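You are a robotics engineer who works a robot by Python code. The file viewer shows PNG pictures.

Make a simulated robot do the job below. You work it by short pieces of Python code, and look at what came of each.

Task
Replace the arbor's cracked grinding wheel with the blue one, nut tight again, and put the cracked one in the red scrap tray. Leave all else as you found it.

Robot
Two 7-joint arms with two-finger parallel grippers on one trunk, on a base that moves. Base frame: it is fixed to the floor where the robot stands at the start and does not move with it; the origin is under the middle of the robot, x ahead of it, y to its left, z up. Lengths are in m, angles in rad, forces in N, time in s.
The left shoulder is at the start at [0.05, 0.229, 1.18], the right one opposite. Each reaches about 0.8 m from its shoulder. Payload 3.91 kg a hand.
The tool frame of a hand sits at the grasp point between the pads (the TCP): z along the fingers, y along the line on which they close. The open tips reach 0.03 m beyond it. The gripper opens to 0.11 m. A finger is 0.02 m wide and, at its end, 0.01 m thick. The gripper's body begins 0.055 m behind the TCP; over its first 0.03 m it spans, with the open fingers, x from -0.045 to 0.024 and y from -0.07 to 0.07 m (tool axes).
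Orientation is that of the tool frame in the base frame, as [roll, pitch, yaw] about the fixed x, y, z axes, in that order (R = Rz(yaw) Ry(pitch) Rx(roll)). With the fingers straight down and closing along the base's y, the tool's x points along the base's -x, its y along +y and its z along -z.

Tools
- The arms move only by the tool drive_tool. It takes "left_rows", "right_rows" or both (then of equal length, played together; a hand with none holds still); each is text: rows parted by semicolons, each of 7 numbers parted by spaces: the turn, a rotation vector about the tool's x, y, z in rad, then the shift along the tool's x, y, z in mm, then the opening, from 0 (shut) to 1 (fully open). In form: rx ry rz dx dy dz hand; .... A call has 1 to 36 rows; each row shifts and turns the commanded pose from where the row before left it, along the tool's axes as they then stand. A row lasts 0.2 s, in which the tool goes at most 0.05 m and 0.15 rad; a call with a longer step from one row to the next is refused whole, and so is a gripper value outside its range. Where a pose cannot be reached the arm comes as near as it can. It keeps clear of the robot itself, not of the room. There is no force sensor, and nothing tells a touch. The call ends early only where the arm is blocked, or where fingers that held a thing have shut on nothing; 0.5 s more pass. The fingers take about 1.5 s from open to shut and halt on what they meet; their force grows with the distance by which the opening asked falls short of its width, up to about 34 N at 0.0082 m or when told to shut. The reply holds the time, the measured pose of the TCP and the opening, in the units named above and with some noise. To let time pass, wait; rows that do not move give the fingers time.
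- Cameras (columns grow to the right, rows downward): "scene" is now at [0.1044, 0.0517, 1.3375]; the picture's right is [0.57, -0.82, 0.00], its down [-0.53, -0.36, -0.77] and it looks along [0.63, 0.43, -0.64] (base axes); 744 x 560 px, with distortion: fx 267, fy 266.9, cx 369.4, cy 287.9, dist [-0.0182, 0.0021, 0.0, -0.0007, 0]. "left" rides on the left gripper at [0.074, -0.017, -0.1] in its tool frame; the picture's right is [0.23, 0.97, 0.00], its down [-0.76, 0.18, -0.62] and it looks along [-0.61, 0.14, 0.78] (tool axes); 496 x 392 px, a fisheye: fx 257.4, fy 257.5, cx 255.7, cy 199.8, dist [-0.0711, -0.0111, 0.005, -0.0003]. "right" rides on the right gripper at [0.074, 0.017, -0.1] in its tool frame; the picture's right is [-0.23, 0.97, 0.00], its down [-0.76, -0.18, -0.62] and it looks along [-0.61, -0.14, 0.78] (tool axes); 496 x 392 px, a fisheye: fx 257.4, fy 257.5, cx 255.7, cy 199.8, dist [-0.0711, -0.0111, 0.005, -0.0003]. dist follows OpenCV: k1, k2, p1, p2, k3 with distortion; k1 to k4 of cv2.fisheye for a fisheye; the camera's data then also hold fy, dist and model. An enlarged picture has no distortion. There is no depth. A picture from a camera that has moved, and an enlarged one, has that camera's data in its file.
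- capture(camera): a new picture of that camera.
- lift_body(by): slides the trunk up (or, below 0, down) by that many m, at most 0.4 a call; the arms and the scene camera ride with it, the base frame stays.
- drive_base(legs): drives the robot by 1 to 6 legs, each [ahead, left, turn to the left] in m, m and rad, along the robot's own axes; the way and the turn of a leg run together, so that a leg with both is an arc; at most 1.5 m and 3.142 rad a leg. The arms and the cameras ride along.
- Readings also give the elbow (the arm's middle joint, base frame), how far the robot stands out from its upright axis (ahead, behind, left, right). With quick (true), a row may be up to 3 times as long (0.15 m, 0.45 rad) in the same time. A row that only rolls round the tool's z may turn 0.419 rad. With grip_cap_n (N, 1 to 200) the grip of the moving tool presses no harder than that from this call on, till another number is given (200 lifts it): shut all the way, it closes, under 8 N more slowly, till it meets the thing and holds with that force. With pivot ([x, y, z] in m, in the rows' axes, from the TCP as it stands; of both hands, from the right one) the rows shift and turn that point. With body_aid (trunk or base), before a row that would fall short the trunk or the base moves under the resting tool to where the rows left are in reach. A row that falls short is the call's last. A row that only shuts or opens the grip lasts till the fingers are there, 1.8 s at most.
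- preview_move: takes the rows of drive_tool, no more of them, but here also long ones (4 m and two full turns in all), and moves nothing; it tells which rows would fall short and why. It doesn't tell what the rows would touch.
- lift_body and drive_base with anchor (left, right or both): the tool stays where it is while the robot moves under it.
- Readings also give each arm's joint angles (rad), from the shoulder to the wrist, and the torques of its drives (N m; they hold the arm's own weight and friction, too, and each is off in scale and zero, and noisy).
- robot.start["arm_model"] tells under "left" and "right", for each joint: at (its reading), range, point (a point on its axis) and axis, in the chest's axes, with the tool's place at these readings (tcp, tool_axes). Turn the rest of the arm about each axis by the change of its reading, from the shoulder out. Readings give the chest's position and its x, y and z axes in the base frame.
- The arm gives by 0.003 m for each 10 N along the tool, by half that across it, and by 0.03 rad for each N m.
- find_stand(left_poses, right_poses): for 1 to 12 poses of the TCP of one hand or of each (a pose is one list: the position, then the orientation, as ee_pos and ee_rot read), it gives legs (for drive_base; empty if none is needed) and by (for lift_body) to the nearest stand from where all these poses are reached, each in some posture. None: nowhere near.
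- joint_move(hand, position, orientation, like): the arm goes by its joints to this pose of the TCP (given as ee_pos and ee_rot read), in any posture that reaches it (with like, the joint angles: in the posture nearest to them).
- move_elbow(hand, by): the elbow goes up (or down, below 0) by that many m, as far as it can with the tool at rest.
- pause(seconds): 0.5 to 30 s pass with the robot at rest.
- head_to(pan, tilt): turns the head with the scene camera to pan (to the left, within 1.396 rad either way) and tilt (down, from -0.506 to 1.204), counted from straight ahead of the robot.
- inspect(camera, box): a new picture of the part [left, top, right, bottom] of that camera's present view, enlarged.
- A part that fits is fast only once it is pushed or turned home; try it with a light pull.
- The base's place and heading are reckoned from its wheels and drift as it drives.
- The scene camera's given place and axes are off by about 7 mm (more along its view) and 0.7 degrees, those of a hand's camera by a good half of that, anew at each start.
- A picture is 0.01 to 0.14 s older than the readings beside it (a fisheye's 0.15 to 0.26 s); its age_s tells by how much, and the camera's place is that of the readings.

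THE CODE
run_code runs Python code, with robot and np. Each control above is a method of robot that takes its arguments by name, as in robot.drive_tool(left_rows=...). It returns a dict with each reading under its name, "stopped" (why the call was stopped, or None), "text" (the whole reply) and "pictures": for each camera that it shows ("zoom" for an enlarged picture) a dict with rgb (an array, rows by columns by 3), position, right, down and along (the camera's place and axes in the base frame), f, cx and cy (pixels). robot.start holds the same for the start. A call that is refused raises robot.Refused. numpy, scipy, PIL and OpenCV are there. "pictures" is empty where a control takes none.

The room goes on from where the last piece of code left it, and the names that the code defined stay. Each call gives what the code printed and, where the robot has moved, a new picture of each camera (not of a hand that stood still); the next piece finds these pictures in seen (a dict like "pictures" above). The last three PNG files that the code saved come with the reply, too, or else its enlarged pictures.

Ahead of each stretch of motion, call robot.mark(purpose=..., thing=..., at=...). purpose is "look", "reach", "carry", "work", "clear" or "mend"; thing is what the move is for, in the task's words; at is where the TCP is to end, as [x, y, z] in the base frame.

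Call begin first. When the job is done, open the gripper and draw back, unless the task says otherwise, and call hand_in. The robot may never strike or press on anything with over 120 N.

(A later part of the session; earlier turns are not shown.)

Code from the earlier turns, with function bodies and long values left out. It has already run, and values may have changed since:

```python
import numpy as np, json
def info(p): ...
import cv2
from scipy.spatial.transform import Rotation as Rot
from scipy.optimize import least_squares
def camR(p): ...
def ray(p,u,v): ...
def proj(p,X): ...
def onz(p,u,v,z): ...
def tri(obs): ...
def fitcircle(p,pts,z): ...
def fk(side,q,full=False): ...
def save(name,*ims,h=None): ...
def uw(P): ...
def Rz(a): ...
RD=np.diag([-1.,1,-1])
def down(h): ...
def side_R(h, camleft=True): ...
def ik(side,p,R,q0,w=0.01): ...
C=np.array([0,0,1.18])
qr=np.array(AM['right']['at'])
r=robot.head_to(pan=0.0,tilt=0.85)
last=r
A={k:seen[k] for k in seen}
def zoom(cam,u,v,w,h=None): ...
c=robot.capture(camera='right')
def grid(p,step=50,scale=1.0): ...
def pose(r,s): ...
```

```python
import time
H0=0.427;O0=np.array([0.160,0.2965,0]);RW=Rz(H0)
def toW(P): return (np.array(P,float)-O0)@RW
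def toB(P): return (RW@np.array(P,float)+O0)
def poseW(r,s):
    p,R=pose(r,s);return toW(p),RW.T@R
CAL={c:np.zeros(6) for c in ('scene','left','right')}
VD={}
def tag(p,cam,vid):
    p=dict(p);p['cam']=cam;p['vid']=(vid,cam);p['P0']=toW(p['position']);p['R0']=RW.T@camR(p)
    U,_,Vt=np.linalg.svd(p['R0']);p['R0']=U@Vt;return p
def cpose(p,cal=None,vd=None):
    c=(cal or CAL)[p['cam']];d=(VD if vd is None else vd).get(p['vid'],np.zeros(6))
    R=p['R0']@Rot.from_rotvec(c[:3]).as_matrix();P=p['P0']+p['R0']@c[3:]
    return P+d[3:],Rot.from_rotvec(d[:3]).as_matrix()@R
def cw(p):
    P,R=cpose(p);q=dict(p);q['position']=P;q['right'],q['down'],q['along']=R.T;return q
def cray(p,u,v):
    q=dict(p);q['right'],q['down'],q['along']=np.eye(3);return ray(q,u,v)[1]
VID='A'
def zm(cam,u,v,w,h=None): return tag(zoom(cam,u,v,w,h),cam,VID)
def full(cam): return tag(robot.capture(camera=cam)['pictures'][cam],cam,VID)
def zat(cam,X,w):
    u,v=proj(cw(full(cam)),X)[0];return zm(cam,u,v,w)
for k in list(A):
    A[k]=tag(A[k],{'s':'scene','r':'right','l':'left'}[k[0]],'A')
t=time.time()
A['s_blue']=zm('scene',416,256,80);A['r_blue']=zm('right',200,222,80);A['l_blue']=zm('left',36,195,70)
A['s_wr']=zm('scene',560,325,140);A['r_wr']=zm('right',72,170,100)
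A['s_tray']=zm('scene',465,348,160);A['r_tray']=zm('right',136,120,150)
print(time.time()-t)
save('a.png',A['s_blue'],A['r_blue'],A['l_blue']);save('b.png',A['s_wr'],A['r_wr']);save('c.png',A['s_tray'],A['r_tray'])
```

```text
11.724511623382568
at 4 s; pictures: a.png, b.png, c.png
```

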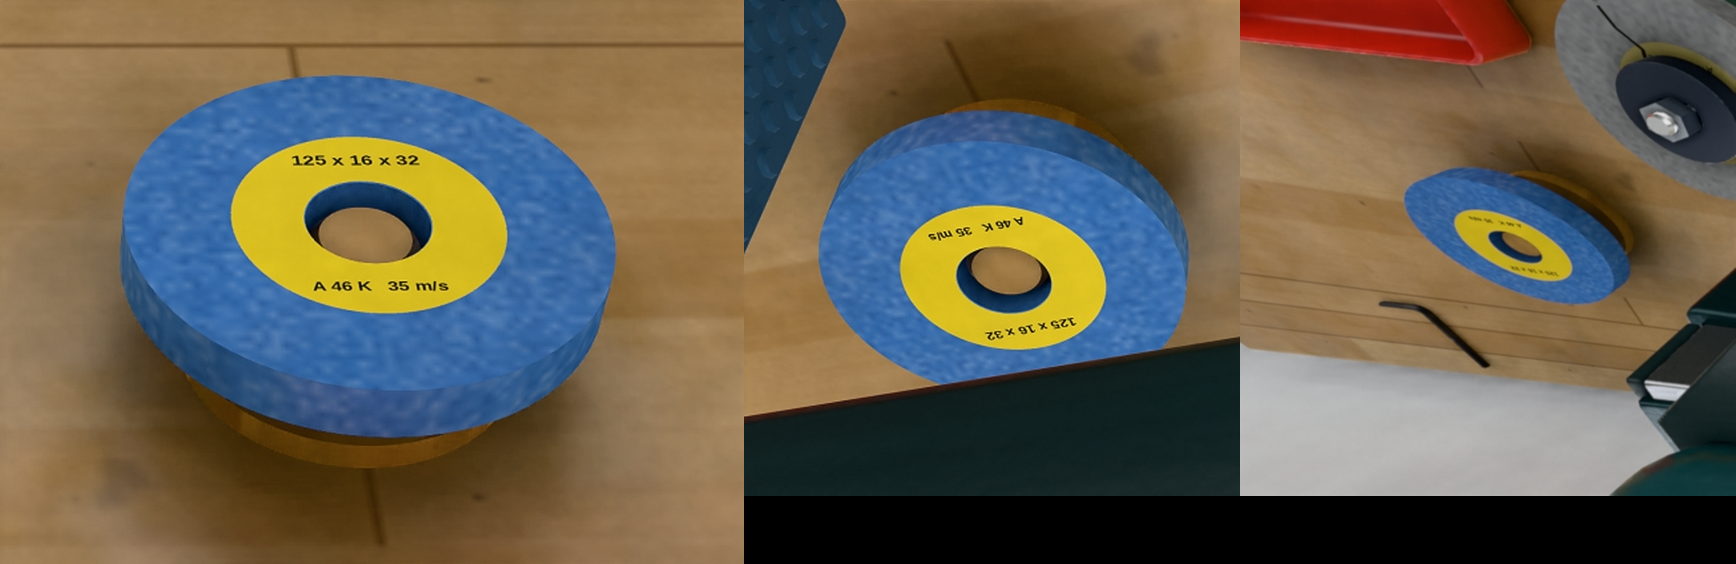

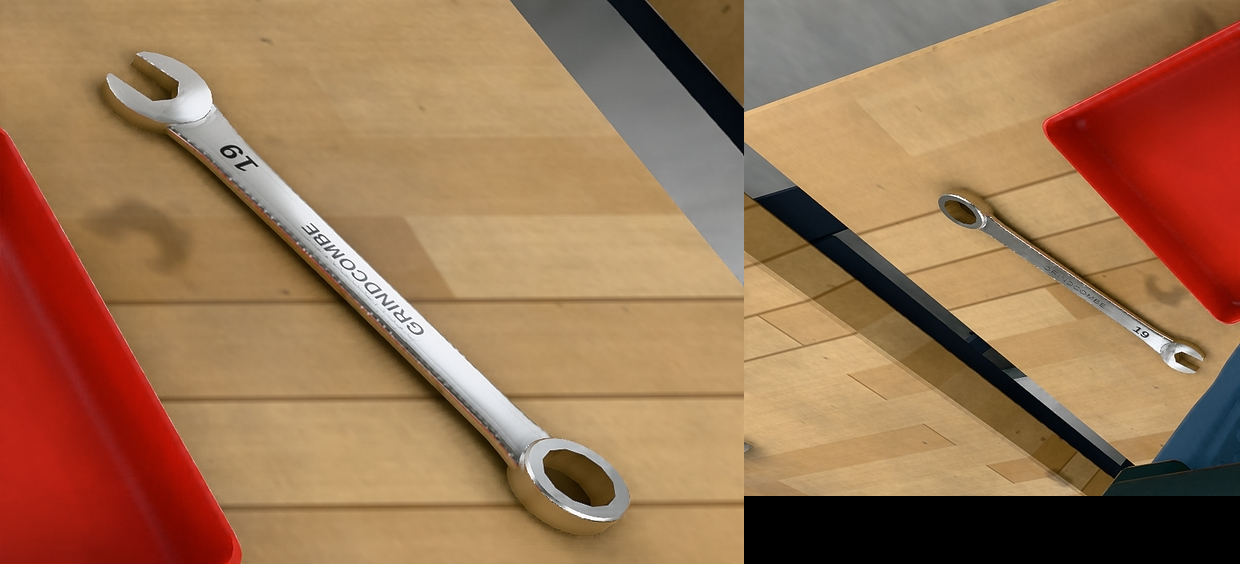

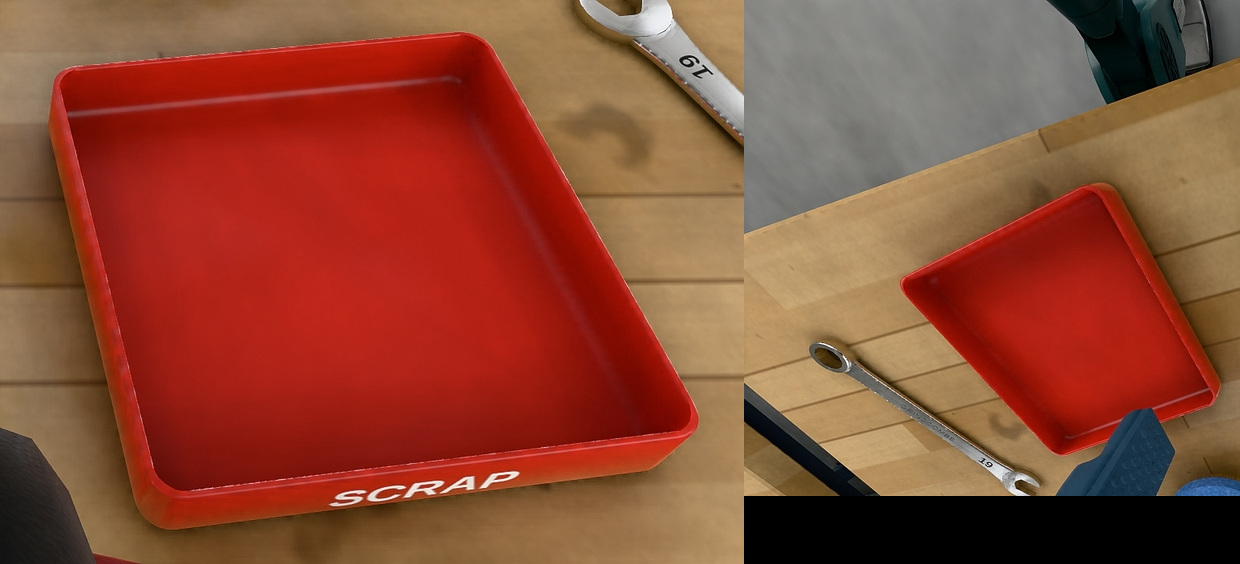

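```python
from scipy.ndimage import map_coordinates,gaussian_filter
def circ(c,r,a0=0,a1=360,n=72):
    a=np.radians(np.linspace(a0,a1,n,endpoint=False));return np.array(c)+r*np.c_[np.cos(a),np.sin(a),0*a]
def edges2d(p,U,N,rng=6,minc=4):
    im=gaussian_filter(p['rgb'].astype(float),(0.7,0.7,0));out=[];s=np.arange(-rng,rng+.01,0.25)
    for u,n in zip(U,N):
        P=u+s[:,None]*n
        if P.min()<1 or P[:,0].max()>im.shape[1]-2 or P[:,1].max()>im.shape[0]-2: continue
        v=np.stack([map_coordinates(im[:,:,k],[P[:,1],P[:,0]],order=1) for k in range(3)],1)
        g=np.linalg.norm(gaussian_filter(v,(2.5,0),order=(1,0),mode='nearest'),axis=1)*4
        i=g.argmax()
        if g[i]>minc and 0<i<len(s)-1: out.append(P[i])
    return np.array(out)
def ell_edges(p,pts,rng=5,n=60,tol=1.0):
    pts=np.array(pts,np.float32)
    for it,rg in enumerate((rng,3,2)):
        (cx,cy),(a,b),an=cv2.fitEllipse(pts.astype(np.float32));t=np.linspace(0,2*np.pi,n,endpoint=False);an=np.radians(an)
        M=np.array([[np.cos(an),-np.sin(an)],[np.sin(an),np.cos(an)]])
        U=np.c_[a/2*np.cos(t),b/2*np.sin(t)]@M.T+[cx,cy];N=np.c_[b*np.cos(t),a*np.sin(t)]@M.T;N/=np.linalg.norm(N,axis=1)[:,None]
        pts=edges2d(p,U,N,rg)
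    return pts
OBS=[];COBS=[];TOBS=[]
def ob(p,d,sig=1.0):
    for n,(u,v) in d.items(): OBS.append((p,n,cray(p,u,v),sig/p['f']))
def cob(p,n,pts): COBS.append((p,n,np.array([cray(p,u,v) for u,v in pts])))
def tob(p,side,r,d):
    P,R=poseW(r,side)
    for (sx,sy),(u,v) in d.items(): TOBS.append((p,side,P,R,r[side+'_finger_gap'],sx,sy,cray(p,u,v)))
ob(A['s_arb'],dict(FL=(154,486),FR=(591,483),stud=(340,140),c1=(438,349),c1a=(429,318),c1b=(400,290),c2=(206,125),c2a=(217,134),n0=(347,120),n1=(308,135),n2=(302,166),n3=(337,182),n4=(376,167),n5=(381,135)))
ob(A['r_arb'],dict(FL=(369,98),FR=(52,180),stud=(258,348),c1=(145,203),c1a=(160,229),c1b=(190,248),c2=(382,366),c2a=(371,361),n3=(256,313),n2=(286,326),n1=(287,356),n0=(259,375),n5=(229,364),n4=(227,333)))
ob(A['l_arb'],dict(FL=(430,236),stud=(241,328),c1=(183,218),c1b=(226,261),c2=(371,373),c2a=(365,367)))
ob(A['s_wr'],dict(ring=(578,477),jl=(110,74),jr=(139,53),pk=(453,299)),1.5);ob(A['r_wr'],dict(ring=(960-744,211),jl=(1204-744,358),jr=(1194-744,372),pk=(1062-744,279)),1.5)
OBS=[o for o in OBS if o[1]!='pk']
ob(A['s_blue'],dict(pj=(381,545)),2);ob(A['r_blue'],dict(pj=(949-744,41)),2);ob(A['l_blue'],dict(pj=(1480-1240,87)),2)
EL={('s_blue','bl'):[(231,213),(350,137),(508,236),(390,313),(290,290),(450,162)],('s_blue','bb'):[(304,217),(362,181),(432,227),(372,263),(325,250),(410,194)],('s_blue','bo'):[(124,205),(335,75),(616,258),(400,390),(220,345),(520,124)],
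('r_blue','bl'):[(156,268),(245,205),(362,288),(275,349),(190,322),(330,233)],('r_blue','bb'):[(213,275),(255,246),(308,285),(265,313),(228,301),(293,259)],('r_blue','bo'):[(75,250),(230,141),(443,300),(130,350),(380,195),(120,170)],
('l_arb','bl'):[(47,425),(75,411),(159,465),(135,477),(80,459),(128,430)],('l_arb','bb'):[(80,438),(93,431),(127,454),(115,460),(93,453),(115,439)],
('s_arb','go'):[(115,245),(385,44),(589,195),(310,401),(200,101),(530,320)],('r_arb','go'):[(71,320),(260,125),(429,270),(235,470),(380,405),(120,430)],
('s_arb','ft'):[(237,190),(360,99),(459,172),(335,263),(275,125),(425,233)],('r_arb','ft'):[(169,335),(255,247),(337,318),(245,407),(310,382),(195,275)]}
ims=[]
for (k,n),pts in EL.items():
    e=ell_edges(A[k],pts);cob(A[k],n,e);print(k,n,len(e),end='; ')
CI={'bl':[0.62,-0.11,0.89,0.035],'bb':[0.62,-0.11,0.89,0.016],'bo':[0.62,-0.11,0.89,0.0625],'go':[0.43,0.11,0.95,0.0625],'ft':[0.43,0.11,0.96,0.028]}
KNOWN={'bo':0.0625,'go':0.0625}
PT={};FG=np.array([0.01,0.0003,0.03])
def BA(verbose=True):
    global FG
    names=sorted({o[1] for o in OBS if sum(1 for q in OBS if q[1]==o[1])>1});cn=sorted({o[1] for o in COBS})
    vids=sorted({o[0]['vid'] for o in OBS+COBS+TOBS});cams=list(CAL)
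    for n in names:
        if n not in PT:
            Aa=np.zeros((3,3));b=np.zeros(3)
            for p,m,d,s in OBS:
                if m==n: P,R=cpose(p);d=R@d;M=np.eye(3)-np.outer(d,d);Aa+=M;b+=M@P
            PT[n]=np.linalg.solve(Aa,b)
    x0=np.concatenate([CAL[c] for c in cams]+[VD.get(v,np.zeros(6)) for v in vids]+[PT[n] for n in names]+[CI[n] for n in cn]+[FG])
    def un(x):
        i=0;cal={};vd={};pt={};ci={}
        for c in cams: cal[c]=x[i:i+6];i+=6
        for v in vids: vd[v]=x[i:i+6];i+=6
        for n in names: pt[n]=x[i:i+3];i+=3
        for n in cn: ci[n]=x[i:i+4];i+=4
        return cal,vd,pt,ci,x[i:]
    def f(x,parts=False):
        cal,vd,pt,ci,fg=un(x);r1=[];r2=[];r3=[];r4=[];cache={}
        def cp(p):
            if p['vid'] not in cache: cache[p['vid']]=cpose(p,cal,vd)
            return cache[p['vid']]
        for p,n,d,s in OBS:
            if n in pt:
                P,R=cp(p);e=R.T@(pt[n]-P);r1.append((e[:2]/e[2]-d[:2]/d[2])/s)
        for p,n,D in COBS:
            P,R=cp(p);D=D@R.T;c=ci[n];X=P+D*((c[2]-P[2])/D[:,2])[:,None];r2.append((np.linalg.norm(X[:,:2]-c[:2],axis=1)-c[3])/(1.5*np.linalg.norm(P-c[:3])/p['f']))
        for p,side,Pt,Rt,g,sx,sy,d in TOBS:
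            own=p['cam']==side
            P,R=cpose(p,cal,{}) if own else cp(p)
            e=R.T@(Pt+Rt@np.array([sx*fg[0],sy*(g/2+fg[1]),fg[2]])-P);r3.append((e/np.linalg.norm(e)-d)*np.linalg.norm(e)/(0.00015 if own else 0.0006))
        for c in cams: k=1 if c=='scene' else 0.6;r4+=[cal[c][:3]/(0.009*k),cal[c][3:]/(0.005*k)]
        for v in vids: r4+=[vd[v][:3]/0.001,vd[v][3:]/0.0005]
        for n in cn:
            if n in KNOWN: r4.append([(ci[n][3]-KNOWN[n])/0.0001])
        r4.append((fg-[0.01,0.0003,0.03])/0.0003)
        if parts: return [np.sqrt(np.mean(np.concatenate(r)**2)) for r in (r1,r2,r3,r4)]
        return np.concatenate(r1+r2+r3+r4)
    s=least_squares(f,x0,loss='soft_l1',f_scale=1.5,x_scale=0.001,max_nfev=60)
    cal,vd,pt,ci,FG=un(s.x);CAL.update(cal);VD.update(vd);PT.update(pt);CI.update(ci)
    print('rms',np.round(f(s.x,True),2),'FG',FG)
    if verbose:
        for d in (cal,pt,ci):
            for k in d: print(k,d[k])
for s in ('left','right'):
    P,R=poseW(last,s);print(s,R.T@(A[s]['P0']-P),(R.T@A[s]['R0']).T.ravel())
    P,R=pose(robot.start,s);q=robot.start['pictures'][s];print(s,R.T@(q['position']-P),(R.T@camR(q)).T.ravel())
```

```text
s_blue bl 60; s_blue bb 60; s_blue bo 60; r_blue bl 60; r_blue bb 60; r_blue bo 44; l_arb bl 60; l_arb bb 60; s_arb go 56; r_arb go 58; s_arb ft 59; r_arb ft 60; left [ 0.0741 -0.0177 -0.0984] [ 0.2258  0.9742 -0.0017 -0.7619  0.1755 -0.6235 -0.6071  0.1421  0.7818]
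left [ 0.0739 -0.0161 -0.0995] [ 0.227   0.974   0.0019 -0.7615  0.1787 -0.623  -0.6071  0.14    0.7822]
right [ 0.0716  0.0182 -0.0998] [-0.2275  0.9738 -0.0005 -0.7615 -0.1783 -0.6231 -0.6069 -0.1414  0.7821]
right [ 0.0732  0.0175 -0.0995] [-0.2287  0.9735  0.0025 -0.7618 -0.1773 -0.623  -0.606  -0.1443  0.7823]
at 4 s; pictures: none, as the robot has not moved
```

```python
def mount(s):
    sg=1 if s=='right' else -1;az=sg*np.radians(13.13);el=np.radians(38.54)
    al=np.array([-np.sin(el)*np.cos(az),-np.sin(el)*np.sin(az),np.cos(el)]);rt=np.array([-np.sin(az),np.cos(az),0])
    return np.array([0.0738,sg*0.0172,-0.0997]),np.c_[rt,np.cross(al,rt),al]
def fkW(r,s):
    T=fk(s,np.array(r[s+'_joint angles'],float));U,_,Vt=np.linalg.svd(T[:3,:3]);return T[:3,3]+C,U@Vt
def frompic(p):
    m,M=mount(p['cam']);R=p['R0']@M.T;return p['P0']-R@m,R
for s in ('left','right'):
    for nm,(P,R) in dict(ee=poseW(last,s),fk=fkW(last,s),pic=frompic(A[s]),ee0=pose(robot.start,s)).items(): print(s,nm,P,Rot.from_matrix(R@RD.T).as_rotvec())
    q=robot.start['pictures'][s];m,M=mount(s);R=camR(q)@M.T;print(s,'pic0',q['position']-R@m,Rot.from_matrix(R@RD.T).as_rotvec())
print(A['scene']['P0'])
pv=robot.preview_move(right_rows="0 0 0 0 0 1 1");print(pv)
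def tob(p,side,r,d):
    P,R=frompic(p) if p['cam']==side else fkW(r,side)
    for (sx,sy),(u,v) in d.items(): TOBS.append((p,side,P,R,r[side+'_finger_gap'],sx,sy,cray(p,u,v)))
tob(A['r_f1'],'right',last,{(1,-1):(355,114),(-1,-1):(450,294)});tob(A['r_f2'],'right',last,{(1,1):(93,146),(-1,1):(88,340)})
tob(A['l_f1'],'left',last,{(1,-1):(432,144),(-1,-1):(434,334)});tob(A['l_f2'],'left',last,{(1,1):(144,100),(-1,1):(51,273)})
tob(A['s_f1'],'right',last,{(1,-1):(312,486)});tob(A['s_f2'],'right',last,{(1,1):(435,478),(-1,1):(484,369)})
BA()
```

```text
left ee [0.3324 0.369  1.1366] [0.0006 0.     0.0026]
left fk [0.3323 0.3692 1.1354] [-0.0008 -0.0014  0.001 ]
left pic [0.3321 0.3686 1.1354] [ 0.0024 -0.0001  0.0012]
left ee0 [0.3322 0.3687 1.1358] [0.0006 0.     0.0016]
left pic0 [0.3321 0.3696 1.1356] [-0.0012 -0.0004  0.0014]
right ee [0.3464 0.0653 1.1792] [ 0.0006 -0.     -0.0004]
right fk [0.3459 0.066  1.1795] [ 0.001  -0.0006 -0.0004]
right pic [0.3487 0.0663 1.1793] [ 0.0011 -0.0002 -0.0008]
right ee0 [0.3456 0.0665 1.1805] [0.0016 0.     0.0016]
right pic0 [0.3461 0.0664 1.1803] [-0.0008  0.0007  0.0001]
[ 0.1138 -0.0003  1.3242]
{'stopped': None, 'text': 'every row is in reach', 'every row is in reach': '', 'pictures': {}}
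rms [2.82 0.3  0.43 0.86] FG [0.0098 0.0004 0.03  ]
scene [ 0.0195  0.0091 -0.0015 -0.0054 -0.0004 -0.0038]
left [-0.0063  0.0095  0.0032 -0.0013  0.0013  0.0025]
right [-0.0019 -0.0002 -0.0001 -0.0008  0.0049  0.0092]
FL [0.3787 0.1698 0.8927]
FR [0.3797 0.0475 0.8932]
c1 [0.3757 0.0813 0.9625]
c1a [0.3853 0.0847 0.9623]
c1b [0.3943 0.0934 0.9621]
c2 [0.4518 0.1548 0.9627]
c2a [0.4492 0.1513 0.9619]
jl [ 0.5258 -0.3253  0.883 ]
jr [ 0.534  -0.3392  0.8886]
n0 [0.4341 0.1092 0.9838]
n1 [0.4303 0.1192 0.982 ]
n2 [0.4202 0.1196 0.981 ]
n3 [0.4123 0.1092 0.9836]
n4 [0.4166 0.0995 0.9846]
n5 [0.427  0.0992 0.9856]
pj [ 0.5148 -0.1047  0.8981]
ring [ 0.3284 -0.4102  0.8935]
stud [0.4224 0.1089 0.9881]
bb [ 0.6046 -0.1091  0.9226  0.0163]
bl [ 0.6045 -0.1092  0.9227  0.0351]
bo [ 0.6046 -0.1091  0.9224  0.0625]
ft [0.4227 0.1092 0.9738 0.0287]
go [0.4227 0.1092 0.9621 0.0625]
at 4 s; pictures: scene
```

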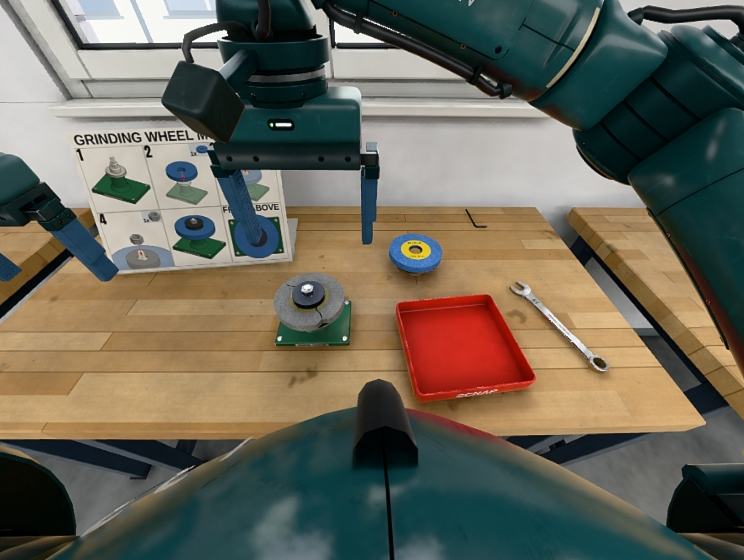

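```python
def fuse(r,s,p=None,wf=3):
    L=[(poseW(r,s),1),(fkW(r,s),wf)]
    if p is not None:
        m,M=mount(s);R=RW.T@camR(p)@M.T;L.append(((toW(p['position'])-R@m,R),0.7))
    w=np.array([l[1] for l in L]);return np.average([l[0][0] for l in L],0,w),Rot.from_matrix([l[0][1] for l in L]).mean(w).as_matrix()
SC0=(A['scene']['P0'].copy(),A['scene']['R0'].copy());SVID='A'
def tag(p,cam,vid):
    p=dict(p);p['cam']=cam;p['vid']=(vid,cam)
    if cam=='scene': p['P0'],p['R0']=SC0;p['vid']=(SVID,cam)
    else:
        P,R=fuse(last,cam,p);m,M=mount(cam);p['P0']=P+R@m;p['R0']=R@M
    return p
for k in A: A[k].update(tag(A[k],A[k]['cam'],'A'))
TOBS=[(p,s,*(frompic(p) if p['cam']==s else (P,R)),g,sx,sy,d) for p,s,P,R,g,sx,sy,d in TOBS]
OBS=[o for o in OBS if o[1]!='pj']
import inspect as _i
def resid(th=2):
    for p,n,d,s in OBS:
        if n in PT:
            P,R=cpose(p);e=R.T@(PT[n]-P);e=(e[:2]/e[2]-d[:2]/d[2])/s
            if np.abs(e).max()>th: print(p['vid'],n,e.round(1))
PRI=np.array([0.009,0.009,0.009,0.004,0.004,0.012])
def BA(verbose=True):
    global FG
    names=sorted({o[1] for o in OBS if sum(1 for q in OBS if q[1]==o[1])>1});cn=sorted({o[1] for o in COBS})
    vids=sorted({o[0]['vid'] for o in OBS+COBS+TOBS});cams=list(CAL)
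    for n in names:
        if n not in PT:
            Aa=np.zeros((3,3));b=np.zeros(3)
            for p,m,d,s in OBS:
                if m==n: P,R=cpose(p);d=R@d;M=np.eye(3)-np.outer(d,d);Aa+=M;b+=M@P
            PT[n]=np.linalg.solve(Aa,b)
    x0=np.concatenate([CAL[c] for c in cams]+[VD.get(v,np.zeros(6)) for v in vids]+[PT[n] for n in names]+[CI[n] for n in cn]+[FG])
    tn=[n for n in names if n.startswith('T')]
    def un(x):
        i=0;cal={};vd={};pt={};ci={}
        for c in cams: cal[c]=x[i:i+6];i+=6
        for v in vids: vd[v]=x[i:i+6];i+=6
        for n in names: pt[n]=x[i:i+3];i+=3
        for n in cn: ci[n]=x[i:i+4];i+=4
        return cal,vd,pt,ci,x[i:]
    def f(x,parts=False):
        cal,vd,pt,ci,fg=un(x);r1=[];r2=[];r3=[];r4=[];cache={}
        def cp(p):
            if p['vid'] not in cache: cache[p['vid']]=cpose(p,cal,vd)
            return cache[p['vid']]
        for p,n,d,s in OBS:
            if n in pt:
                P,R=cp(p);e=R.T@(pt[n]-P);r1.append((e[:2]/e[2]-d[:2]/d[2])/s)
        for p,n,D in COBS:
            P,R=cp(p);D=D@R.T;c=ci[n];X=P+D*((c[2]-P[2])/D[:,2])[:,None];r2.append((np.linalg.norm(X[:,:2]-c[:2],axis=1)-c[3])/(1.5*np.linalg.norm(P-c[:3])/p['f']))
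        for p,side,Pt,Rt,g,sx,sy,d in TOBS:
            own=p['cam']==side
            P,R=cpose(p,cal,{}) if own else cp(p)
            e=R.T@(Pt+Rt@np.array([sx*fg[0],sy*(g/2+fg[1]),fg[2]])-P);r3.append((e/np.linalg.norm(e)-d)*np.linalg.norm(e)/(0.00015 if own else 0.0006))
        for c in cams: r4.append(cal[c]/(PRI*(1 if c=='scene' else 0.6)))
        for v in vids: r4+=[vd[v][:3]/0.001,vd[v][3:]/0.0004]
        for n in cn:
            if n in KNOWN: r4.append([(ci[n][3]-KNOWN[n])/0.0001])
        if tn: zz=np.array([pt[n][2] for n in tn]);r4.append((zz-zz.mean())/0.0001)
        r4.append((fg-[0.01,0.0003,0.03])/0.0003)
        if parts: return [np.sqrt(np.mean(np.concatenate(r)**2)) for r in (r1,r2,r3,r4)]
        return np.concatenate(r1+r2+r3+r4)
    s=least_squares(f,x0,loss='soft_l1',f_scale=1.5,x_scale=0.001,max_nfev=60)
    cal,vd,pt,ci,FG=un(s.x);CAL.update(cal);VD.update(vd);PT.update(pt);CI.update(ci)
    print('rms',np.round(f(s.x,True),2),'FG',FG)
    for d in ((cal,pt,ci) if verbose else (cal,ci)):
        for k in d: print(k,d[k])
ob(A['s_blue'],dict(T1=(483,79),T2=(478,497)),2);ob(A['l_blue'],dict(T3=(1642-1240,325)),1.5);ob(A['s_blue'],dict(T3=(290,46)),2)
BA();resid()
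A['s_nut']=zat('scene',PT['stud'],40);A['r_nut']=zat('right',PT['stud'],36)
A['s_t']=zm('scene',270,385,190);A['r_t']=zm('right',330,55,150,100);A['l_t']=zm('left',150,50,150,100)
save('a.png',A['s_nut'],A['r_nut']);save('b.png',A['s_t'],A['r_t'],A['l_t'])
```

```text
rms [0.76 0.3  0.38 0.68] FG [0.0098 0.0005 0.03  ]
scene [ 0.0195  0.0091 -0.0018 -0.005   0.0001 -0.0054]
left [-0.002   0.0088  0.004  -0.0012  0.002   0.0023]
right [-0.0027  0.      0.0006 -0.0009  0.0048  0.0089]
FL [0.3774 0.1693 0.8935]
FR [0.3784 0.0471 0.8938]
T3 [ 0.7392 -0.1079  0.8804]
c1 [0.3743 0.0808 0.9633]
c1a [0.3838 0.0842 0.9633]
c1b [0.393  0.0929 0.9628]
c2 [0.4506 0.1545 0.9633]
c2a [0.4479 0.1509 0.9625]
jl [ 0.5247 -0.3259  0.8838]
jr [ 0.5327 -0.3397  0.8895]
n0 [0.4325 0.1087 0.9849]
n1 [0.4287 0.1188 0.9831]
n2 [0.4186 0.1191 0.982 ]
n3 [0.4107 0.1088 0.9846]
n4 [0.415  0.0991 0.9857]
n5 [0.4255 0.0988 0.9866]
ring [ 0.3273 -0.4111  0.8939]
stud [0.4211 0.1086 0.9887]
bb [ 0.6031 -0.1095  0.9237  0.0162]
bl [ 0.6029 -0.1096  0.9238  0.0351]
bo [ 0.603  -0.1095  0.9235  0.0625]
ft [0.4212 0.1088 0.9748 0.0287]
go [0.4212 0.1087 0.963  0.0625]
('A', 'scene') n3 [-2.1  0.6]
('A', 'right') n3 [-3.3  1.3]
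('A', 'left') stud [-0.6  2.8]
at 4 s; pictures: a.png, b.png
```

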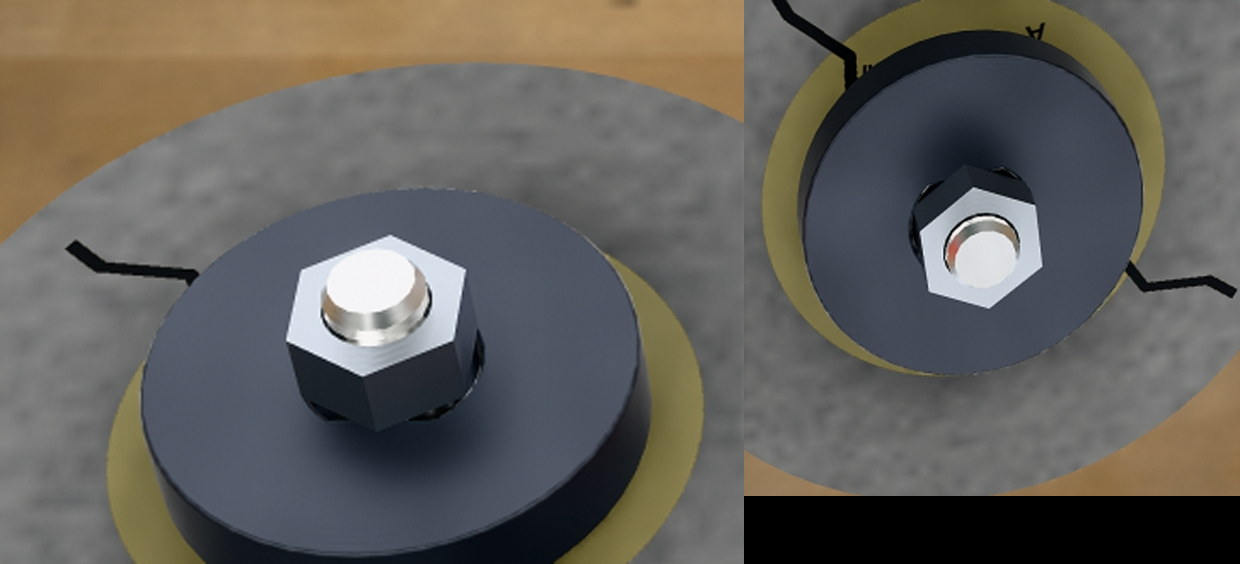

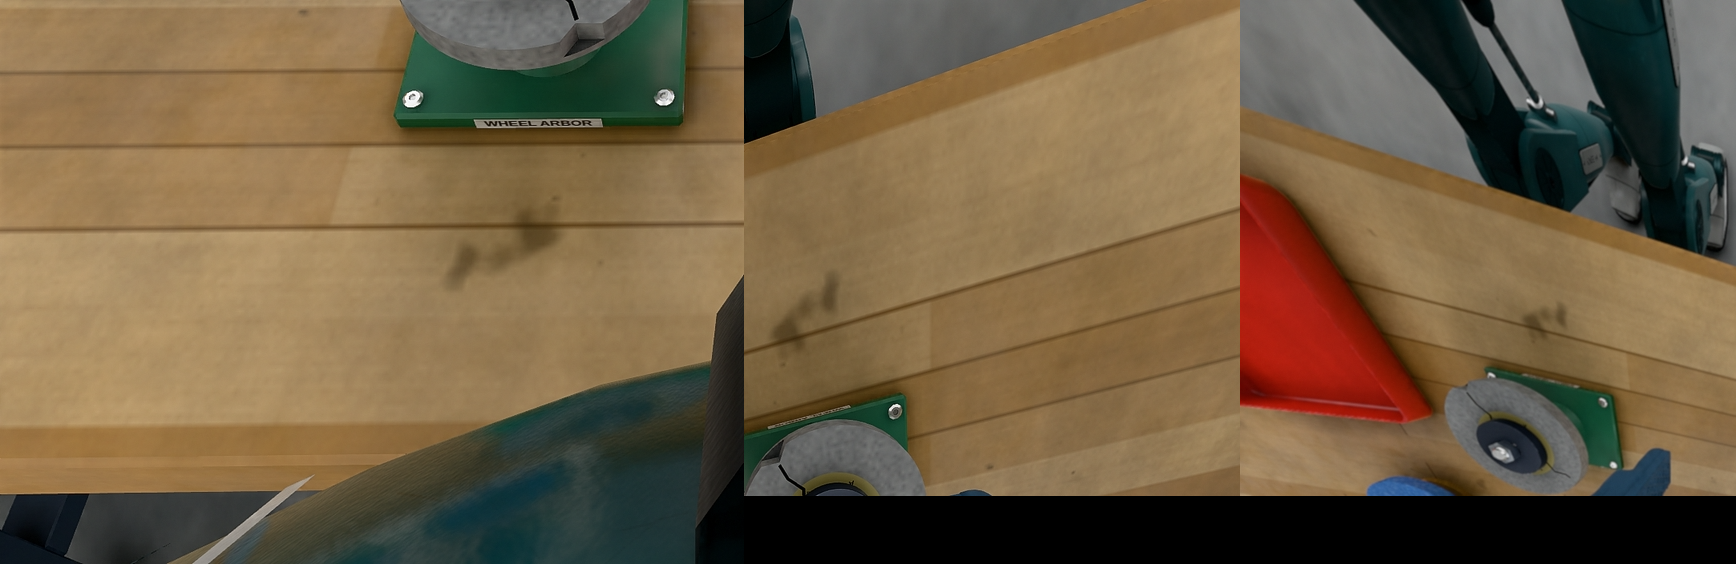

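```python
OBS=[o for o in OBS if not (o[1][0]=='n' or o[1]=='stud')]
ob(A['s_nut'],dict(stud=(371,280),n0=(390,235),n1=(301,270),n2=(286,343),n3=(362,376),n4=(454,340),n5=(466,270)),1.5)
ob(A['r_nut'],{k:(u-744,v) for k,(u,v) in dict(stud=(984,259),n3=(975,187),n2=(1035,205),n1=(1042,266),n0=(989,308),n5=(928,291),n4=(920,231)).items()},1.2)
ob(A['s_t'],dict(T4=(331,227),T5=(583,155),T6=(303,12)),1.5);ob(A['r_t'],dict(T4=(930-744,300),T6=(990-744,467)),1.2);ob(A['l_t'],dict(T4=(1626-1240,352)),1.2)
BA();resid()
ZT=np.mean([PT[n][2] for n in PT if n[0]=='T']);print('ZT',ZT)
def hexang(P):
    P=np.array(P)[:,:2];c=P.mean(0);d=P-c;z=(d[:,0]+1j*d[:,1]);return c,np.degrees(np.angle((z**6).sum())/6),np.abs(z).mean()
print(hexang([PT['n%d'%i] for i in range(6)]))
w=cw(A['s_wr'])
for n,uv,dz in [('ring',(578,477),0.011),('jl',(110,74),0.009),('jl0',(153,102),0.009),('jr',(139,53),0.009),('jr0',(179,82),0.009),('neckL',(170,126),0.008),('neckR',(216,107),0.008),('n2L',(516,461),0.008),('n2R',(548,435),0.008)]: print(n,onz(w,*uv,ZT+dz))
t=cw(A['s_tray'])
print('tray',[onz(t,*uv,ZT+0.035) for uv in [(52,70),(480,30),(705,430),(157,497)]],[onz(t,*uv,ZT) for uv in [(170,529),(648,470)]])
print('edge',onz(cw(A['s_t']),100,492,ZT), 'poster',onz(cw(A['scene']),293,262,ZT),onz(cw(A['scene']),112,275,ZT))
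```

```text
rms [0.37 0.3  0.38 0.67] FG [0.0098 0.0005 0.03  ]
scene [ 0.0192  0.0094 -0.001  -0.0051 -0.0001 -0.0054]
left [-0.0021  0.0091  0.004  -0.0012  0.0019  0.0024]
right [-0.0028 -0.0001  0.0008 -0.0009  0.0048  0.009 ]
FL [0.3775 0.1694 0.8935]
FR [0.3785 0.0471 0.8938]
T3 [ 0.7407 -0.1086  0.8791]
T4 [0.3187 0.1973 0.879 ]
T6 [0.4397 0.2453 0.879 ]
c1 [0.3744 0.0809 0.9632]
c1a [0.3839 0.0843 0.9633]
c1b [0.3931 0.093  0.9627]
c2 [0.4508 0.1545 0.9632]
c2a [0.4481 0.151  0.9624]
jl [ 0.5247 -0.3261  0.8833]
jr [ 0.5328 -0.34    0.8889]
n0 [0.4327 0.1089 0.9846]
n1 [0.4271 0.1184 0.9846]
n2 [0.4164 0.1184 0.9839]
n3 [0.4109 0.1089 0.9844]
n4 [0.4163 0.0992 0.9845]
n5 [0.4272 0.0993 0.9846]
ring [ 0.3272 -0.4113  0.8934]
stud [0.4214 0.1086 0.9892]
bb [ 0.6034 -0.1097  0.9232  0.0163]
bl [ 0.6033 -0.1098  0.9233  0.0351]
bo [ 0.6032 -0.1097  0.9231  0.0625]
ft [0.4212 0.1088 0.9748 0.0287]
go [0.4213 0.1087 0.963  0.0625]
ZT 0.8790483874902573
(array([0.4218, 0.1089]), np.float64(0.04592962912892104), np.float64(0.010949654696912642))
ring [ 0.3289 -0.4146  0.89  ]
jl [ 0.5207 -0.3229  0.888 ]
jl0 [ 0.5042 -0.3355  0.888 ]
jr [ 0.5335 -0.3406  0.888 ]
jr0 [ 0.516  -0.3515  0.888 ]
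neckL [ 0.4914 -0.3383  0.887 ]
neckR [ 0.5023 -0.3626  0.887 ]
n2L [ 0.3365 -0.3992  0.887 ]
n2R [ 0.3465 -0.4163  0.887 ]
tray [array([ 0.4489, -0.053 ,  0.914 ]), array([ 0.4728, -0.2488,  0.914 ]), array([ 0.2868, -0.2705,  0.914 ]), array([ 0.2638, -0.0753,  0.914 ])] [array([ 0.2654, -0.0852,  0.879 ]), array([ 0.2865, -0.2659,  0.879 ])]
edge [0.2108 0.2561 0.879 ] poster [0.6064 0.19   0.879 ] [0.5593 0.6149 0.879 ]
at 4 s; pictures: none, as the robot has not moved
```

```python
def hv(h): return np.array([np.cos(h),np.sin(h),0.])
hw=np.radians(20.6);Gw=np.array([0.329,-0.4135,0])+0.05*hv(hw)
Ph=Gw+[0,0,ZT+0.03+0.055]
qf,e=ik('right',Ph-C,down(hw),np.array([1.0,1.1,-1.3,1.9,1.4,-1.2,0.2]));print(qf,e,fk('right',qf,True)[1][3]+C)
for t in np.linspace(0,1,7):
    T,pts=fk('right',qr+(qf-qr)*t,True);print(round(t,2),T[:3,3]+C,T[:3,2],pts[3]+C)
N=np.array([0.4215,0.1088,0])
q=qf
for h in (45,75,105,135):
    q,e=ik('right',N-0.15*hv(np.radians(h))+[0,0,1.005]-C,down(np.radians(h)),q);print(h,q,round(e,4),fk('right',q,True)[1][3]+C)
q,e=ik('right',N+[0,0,1.005]-C,down(np.radians(80)),q);print(q,e,fk('right',q,True)[1][3]+C)
```

```text
[ 1.1428  1.4329 -1.1931  1.985   1.4997 -1.551   0.1823] 4.137427994235807e-05 [ 0.1086 -0.5335  1.1614]
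0.0 [0.3461 0.0659 1.1793] [-0.0001  0.0006 -1.    ] [ 0.3465 -0.2187  1.272 ]
0.17 [0.3201 0.0958 1.214 ] [-0.4449  0.5861 -0.6771] [ 0.3492 -0.2911  1.2356]
0.33 [0.3817 0.0797 1.3   ] [-0.315   0.9489 -0.0179] [ 0.331  -0.36    1.1992]
0.5 [ 0.5183 -0.0156  1.3176] [0.3319 0.8906 0.3108] [ 0.2933 -0.4218  1.1689]
0.67 [ 0.6101 -0.1681  1.2101] [ 0.8614  0.5072 -0.0255] [ 0.2398 -0.4731  1.1503]
0.83 [ 0.5556 -0.3117  1.0495] [ 0.7226  0.1263 -0.6796] [ 0.1761 -0.511   1.1472]
1.0 [ 0.3758 -0.3959  0.964 ] [ 0.  0. -1.] [ 0.1086 -0.5335  1.1614]
45 [ 1.4002  0.2583 -1.3674  2.0429  1.494  -1.7864  0.974 ] 0.0002 [ 0.351  -0.2892  1.1323]
75 [ 1.4212  0.3902 -1.3612  1.9108  1.4894 -1.7596  0.1894] 0.0001 [ 0.3415 -0.3288  1.1403]
105 [ 1.4618  0.3323 -1.3839  1.6005  1.471  -1.7242 -0.5816] 0.0001 [ 0.3481 -0.3115  1.1511]
135 [ 1.5091  0.1149 -1.4161  1.1682  1.4558 -1.682  -1.3139] 0.0002 [ 0.3598 -0.2449  1.164 ]
[ 1.4624 -0.0915 -1.3908  1.3434  1.4211 -1.7301  0.0168] 0.0001898888756737218 [ 0.3555 -0.1811  1.1504]
at 4 s; pictures: none, as the robot has not moved
```

```python
LOG=[];CMD={s:fkW(last,s) for s in ('left','right')};GAP={'left':0.11,'right':0.11};NV=0
def eulB(R): return Rot.from_matrix(RW@R).as_euler('xyz').tolist()
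def mark(purpose,thing,P): robot.mark(purpose=purpose,thing=thing,at=[round(float(x),4) for x in toB(P)])
def after(r,sides=('right',)):
    global last,NV,VID
    last=r;NV+=1;VID='v%d'%NV;LOG.append((VID,r,{s:(CMD[s][0].copy(),CMD[s][1].copy()) for s in CMD}))
    print(VID,'t',r['time_s'],'stopped',r['stopped'],'chest',toW(r['chest position']))
    for s in sides:
        P,R=poseW(r,s);Pf,Rf=fkW(r,s);Pc,Rc=CMD[s]
        print(' ',s,'cmd',Pc,'ee-cmd',((P-Pc)*1e3).round(1),(Rot.from_matrix(R@Rc.T).as_rotvec()*1e3).round(1),'fk-cmd',((Pf-Pc)*1e3).round(1),(Rot.from_matrix(Rf@Rc.T).as_rotvec()*1e3).round(1),'gap',r[s+'_finger_gap'])
        print('    q',r[s+'_joint angles'],'tau',r[s+'_joint torques'])
    return r
mark("reach","wrench",Gw+[0,0,ZT+0.031])
r=robot.joint_move(hand='right',position=toB(Ph).tolist(),orientation=eulB(down(hw)),like=qf.tolist())
CMD['right']=(Ph.copy(),down(hw));after(r);
```

```text
v1 t 9.6 stopped None chest [0.0017 0.0001 1.1794]
  right cmd [ 0.3758 -0.3959  0.964 ] ee-cmd [ 0.   0.6 -1. ] [-1.8  0.4  0.1] fk-cmd [-1.3  0.8 -0.4] [-0.7  1.7 -1.7] gap 0.1102
    q [1.084, 1.431, -1.131, 1.99, 1.494, -1.56, 0.187] tau [8.55, 3.87, 4.77, -0.55, -0.08, 0.02, -0.03]
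at 10 s; pictures: scene, right
```

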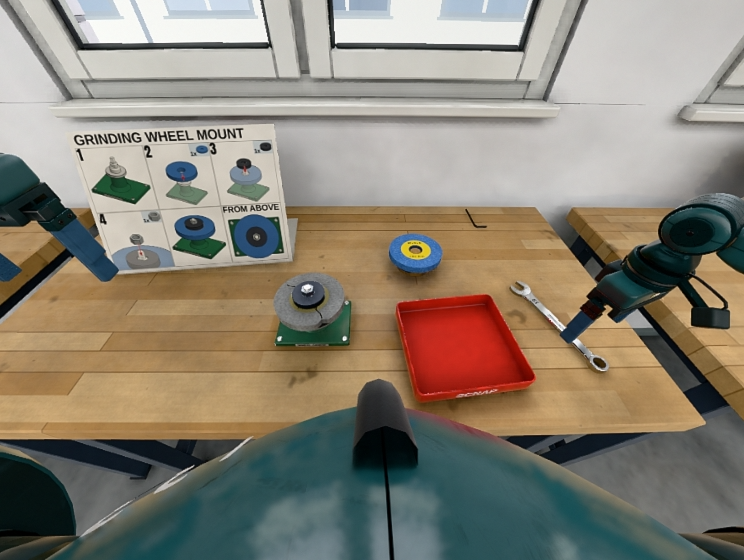

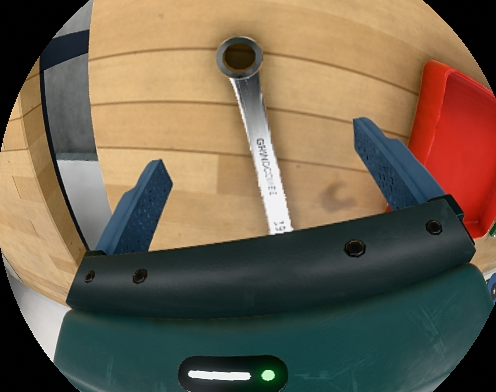

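```python
B={}
B['poster']=zm('scene',185,198,230)
B['r1']=zm('right',245,90,130);B['r2']=zm('right',262,180,130)
B['s1']=zm('scene',590,335,110)
save('a.png',B['poster']);save('b.png',B['r1'],B['r2'],B['s1'])
```

```text
at 10 s; pictures: a.png, b.png
```

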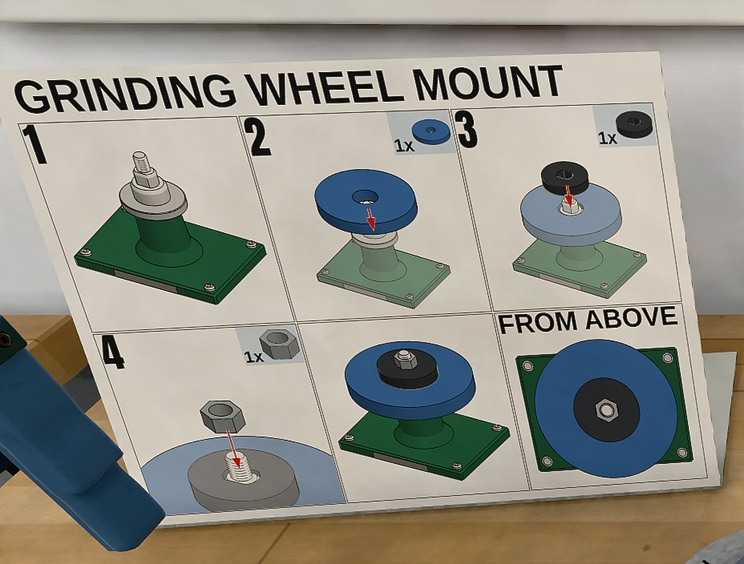

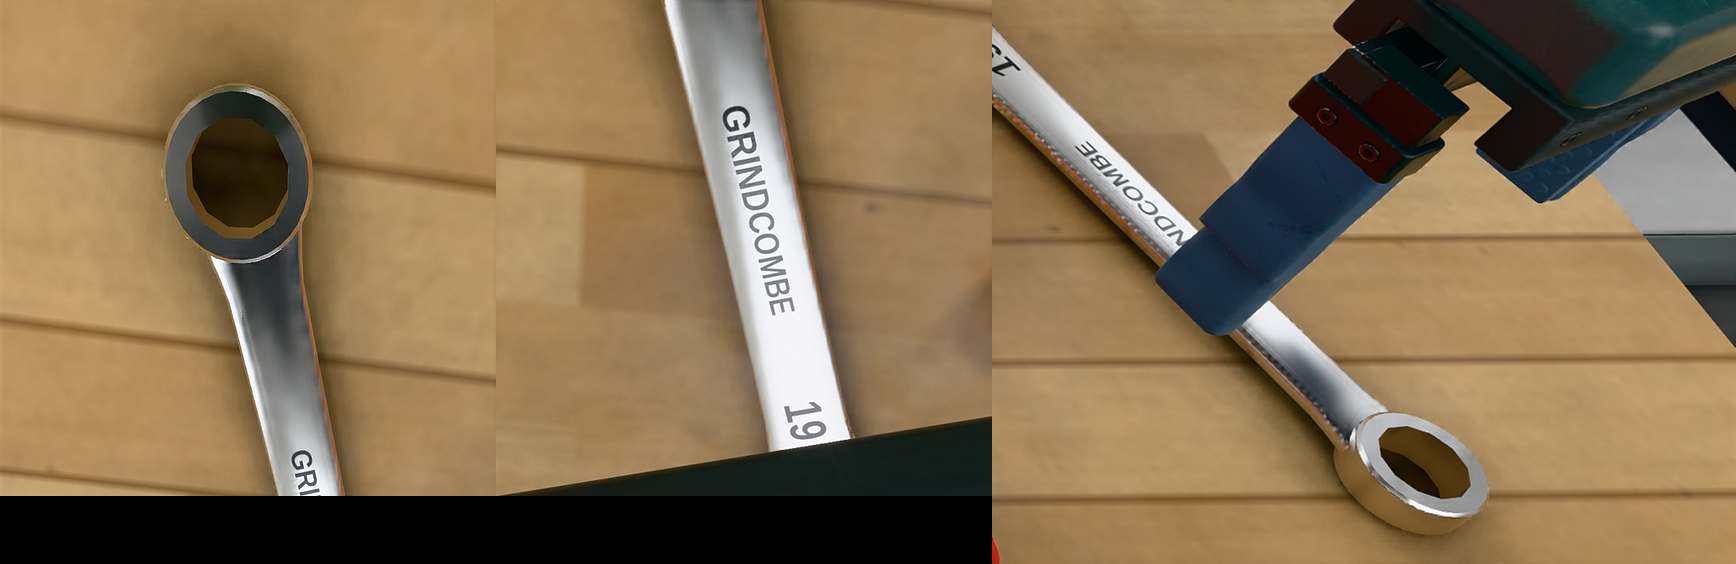

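```python
OBS=[o for o in OBS if o[1] not in('jl','jr','ring')]
ob(B['r1'],dict(ring=(240,180)),1.5);ob(B['s1'],dict(ring=(1424-992,462),T8=(90,227),E=(93,143)),1.5);ob(B['r2'],dict(T8=(375,206),T7=(89,165),E=(287,314)),1.5);ob(A['s_wr'],dict(T7=(453,299)),2)
BA();resid()
ZT=np.mean([PT[n][2] for n in PT if n[0]=='T']);print('ZT',ZT)
zs=PT['E'][2]
for p,a,b in [('r1',(241,350),(317,350)),('r1',(274,490),(344,490)),('r2',(712-496,200),(803-496,200)),('r2',(762-496,420),(850-496,420))]:
    a=onz(cw(B[p]),*a,zs-0.002);b=onz(cw(B[p]),*b,zs-0.002);print((a+b)/2,np.linalg.norm(a-b),down(hw).T@((a+b)/2-Ph))
print(down(hw).T@(PT['ring']-Ph))
```

```text
rms [1.01 0.3  0.36 0.65] FG [0.0098 0.0005 0.03  ]
scene [ 0.02    0.0085 -0.0011 -0.0051  0.0001 -0.005 ]
left [-0.002   0.0086  0.0038 -0.0011  0.0019  0.0025]
right [-0.0029  0.0003  0.0009 -0.001   0.0047  0.009 ]
E [ 0.4393 -0.3725  0.8878]
FL [0.3774 0.1695 0.8942]
FR [0.3784 0.0474 0.8944]
T3 [ 0.7371 -0.1069  0.8822]
T4 [0.3182 0.1967 0.8822]
T6 [0.4381 0.2442 0.8822]
T7 [ 0.4086 -0.421   0.8822]
T8 [ 0.4107 -0.3576  0.8823]
c1 [0.3743 0.0811 0.9638]
c1a [0.3838 0.0845 0.9638]
c1b [0.393  0.0932 0.9633]
c2 [0.4505 0.1546 0.9638]
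c2a [0.4479 0.1511 0.9629]
n0 [0.4325 0.1091 0.9851]
n1 [0.4269 0.1186 0.9851]
n2 [0.4163 0.1186 0.9844]
n3 [0.4108 0.1091 0.9848]
n4 [0.4162 0.0995 0.9849]
n5 [0.427  0.0995 0.985 ]
ring [ 0.3287 -0.4124  0.8914]
stud [0.4212 0.1089 0.9896]
bb [ 0.6027 -0.1089  0.9242  0.0162]
bl [ 0.6026 -0.109   0.9243  0.035 ]
bo [ 0.6029 -0.109   0.9238  0.0624]
ft [0.4211 0.109  0.9753 0.0286]
go [0.4212 0.109  0.9635 0.0624]
('A', 'scene') T8 [-7.5  1. ]
('A', 'scene') T7 [ 4.7 -1.1]
ZT 0.8822483892743683
[ 0.3636 -0.4001  0.8858] 0.01874363868895106 [0.0129 0.0004 0.0782]
[ 0.4007 -0.3871  0.8858] 0.019711725323291567 [-0.0264 -0.0005  0.0782]
[ 0.4104 -0.3831  0.8858] 0.019942573522058523 [-0.0369 -0.0002  0.0782]
[ 0.4751 -0.3599  0.8858] 0.02333069805766795 [-0.1056 -0.0013  0.0782]
[0.0499 0.0012 0.0726]
at 10 s; pictures: none, as the robot has not moved
```

```python
def ortho(p,c,size,res=0.0002,z=None,h=0.0):
    # picture seen from above: up = heading h, left = left
    n=int(size/res);g=(np.arange(n)-n/2+.5)*res;a,b=np.meshgrid(-g,-g,indexing='ij')
    X=np.array([c[0],c[1],c[2] if z is None else z])+a.reshape(-1,1)*hv(h)+b.reshape(-1,1)*hv(h+np.pi/2)
    uv=proj(cw(p),X).reshape(n,n,2).astype(np.float32)
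    return cv2.remap(p['rgb'],uv[...,0],uv[...,1],cv2.INTER_CUBIC)
def ticks(im,res,step=0.01,col=(0,255,0)):
    im=im.copy();n=im.shape[0];k=int(n*res/2/step)
    for i in range(-k,k+1):
        for j in range(-k,k+1):
            cv2.drawMarker(im,(int(round(n/2-.5+i*step/res)),int(round(n/2-.5+j*step/res))),(255,0,255) if i==j==0 else col,cv2.MARKER_CROSS,9 if i==j==0 else 4,1)
    return im
OBS=[o for o in OBS if o[1] not in('T7','T8')];PT.pop('T7');PT.pop('T8')
BA(False);print(PT['ring'],PT['E'],PT['T4'])
def boost(im,k=3):
    m=np.median(im.reshape(-1,3),0);return np.clip((im-m)*k+128,0,255).astype(np.uint8)
c=[0.405,-0.39,0.880]
save('a.png',*[ticks(boost(ortho(p,c,0.11)),0.0002) for p in (B['r2'],A['s_wr'],B['s1'])])
```

```text
rms [0.33 0.3  0.38 0.63] FG [0.0098 0.0005 0.03  ]
scene [ 0.0193  0.0087 -0.0017 -0.0049 -0.0002 -0.005 ]
left [-0.0026  0.0094  0.0038 -0.0013  0.0018  0.0025]
right [-0.0032  0.0008  0.0008 -0.001   0.0047  0.0091]
bb [ 0.6036 -0.1093  0.9233  0.0163]
bl [ 0.6035 -0.1094  0.9234  0.0351]
bo [ 0.6035 -0.1093  0.9231  0.0625]
ft [0.4214 0.1089 0.9748 0.0287]
go [0.4215 0.1089 0.963  0.0625]
[ 0.3285 -0.4121  0.8923] [ 0.4389 -0.3723  0.8885] [0.3189 0.1974 0.879 ]
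at 10 s; pictures: a.png
```

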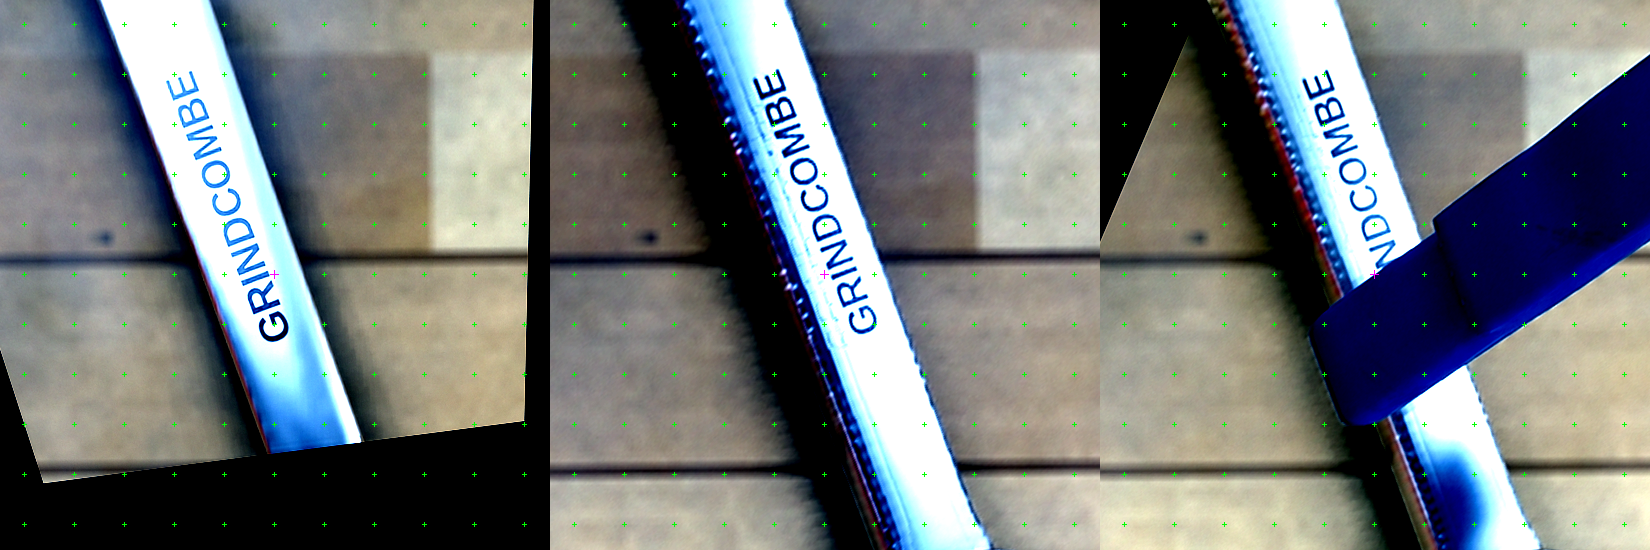

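```python
ZT=0.879
from scipy.spatial.transform import Slerp
def rows_for(s,poses):
    P,R=CMD[s];out=[]
    for Pn,Rn,g in poses:
        rv=Rot.from_matrix(R.T@Rn).as_rotvec();d=R.T@(Pn-P)*1e3
        out.append("%.6f %.6f %.6f %.3f %.3f %.3f %.4f"%(*rv,*d,min(1,max(0,g/0.11))));P,R=Pn,Rn
    return "; ".join(out)
def path(s,wps,v=0.04,w=0.13,n=None,rnd=0.0,start=None):
    # wps: (P,R,gap); None keeps the one before. Eased, with rounded corners.
    P,R,g=start or (*CMD[s],GAP[s]);K=[(np.array(P,float),R,g)]
    for a,b,c in wps: K.append((K[-1][0] if a is None else np.array(a,float),K[-1][1] if b is None else b,K[-1][2] if c is None else c))
    d=[max(np.linalg.norm(b[0]-a[0])/v,Rot.from_matrix(a[1].T@b[1]).magnitude()/w,1e-3) for a,b in zip(K,K[1:])]
    T=np.r_[0,np.cumsum(d)];n=n or int(np.ceil(T[-1]+1))
    sp=np.ones(n)
    if n>2: sp[0]=sp[-1]=0.5
    t=np.clip(np.cumsum(sp)/sp.sum()*T[-1],0,T[-1]);sl=Slerp(T,Rot.from_matrix([k[1] for k in K]));PP=np.array([k[0] for k in K]);out=[]
    for x in t:
        e=min(rnd,x,T[-1]-x);xs=np.clip(np.linspace(x-e,x+e,9),0,T[-1])
        out.append((np.array([np.interp(xs,T,PP[:,i]).mean() for i in range(3)]),sl(xs).mean().as_matrix(),float(np.interp(x,T,[k[2] for k in K]))))
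    return out
def play(right=None,left=None,preview=False,**kw):
    D={s:list(p) for s,p in (('right',right),('left',left)) if p};n=max(len(p) for p in D.values())
    for p in D.values(): p+= [p[-1]]*(n-len(p))
    if preview:
        print(n,'rows:',robot.preview_move(**{s+'_rows':rows_for(s,p[:36]) for s,p in D.items()})['text']);return
    for i in range(0,n,36):
        r=robot.drive_tool(**{s+'_rows':rows_for(s,p[i:i+36]) for s,p in D.items()},**kw)
        for s,p in D.items(): e=p[i:i+36][-1];CMD[s]=(e[0].copy(),e[1].copy());GAP[s]=e[2]
        after(r,tuple(D))
        if r['stopped']: print(r['text']);raise RuntimeError('stopped')
    return r
def grip(ps,g): return ps+[(ps[-1][0],ps[-1][1],g)]
def hold(s,g=None): return [(CMD[s][0].copy(),CMD[s][1].copy(),GAP[s] if g is None else g)]
UP=np.array([0,0,1.])
hw=np.radians(20.0);Pw=Gw+UP*(ZT+0.0315)
mark("reach","wrench",Pw)
play(right=grip(path('right',[(Pw+UP*0.015,down(hw),0.045),(Pw,None,0.04)],v=0.015),0));
```

```text
v2 t 11.7 stopped None chest [0.0018 0.0001 1.1794]
  right cmd [ 0.3758 -0.3959  0.9105] ee-cmd [1.  0.  0.7] [-2.3  4.5  1.5] fk-cmd [-0.1  1.7 -0. ] [-1.2  3.8  3. ] gap 0.0184
    q [0.986, 1.401, -1.189, 1.955, 1.41, -1.429, 0.195] tau [8.53, 4.67, 4.9, -0.22, -0.05, 0.06, -0.02]
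at 12 s; pictures: scene, right
```

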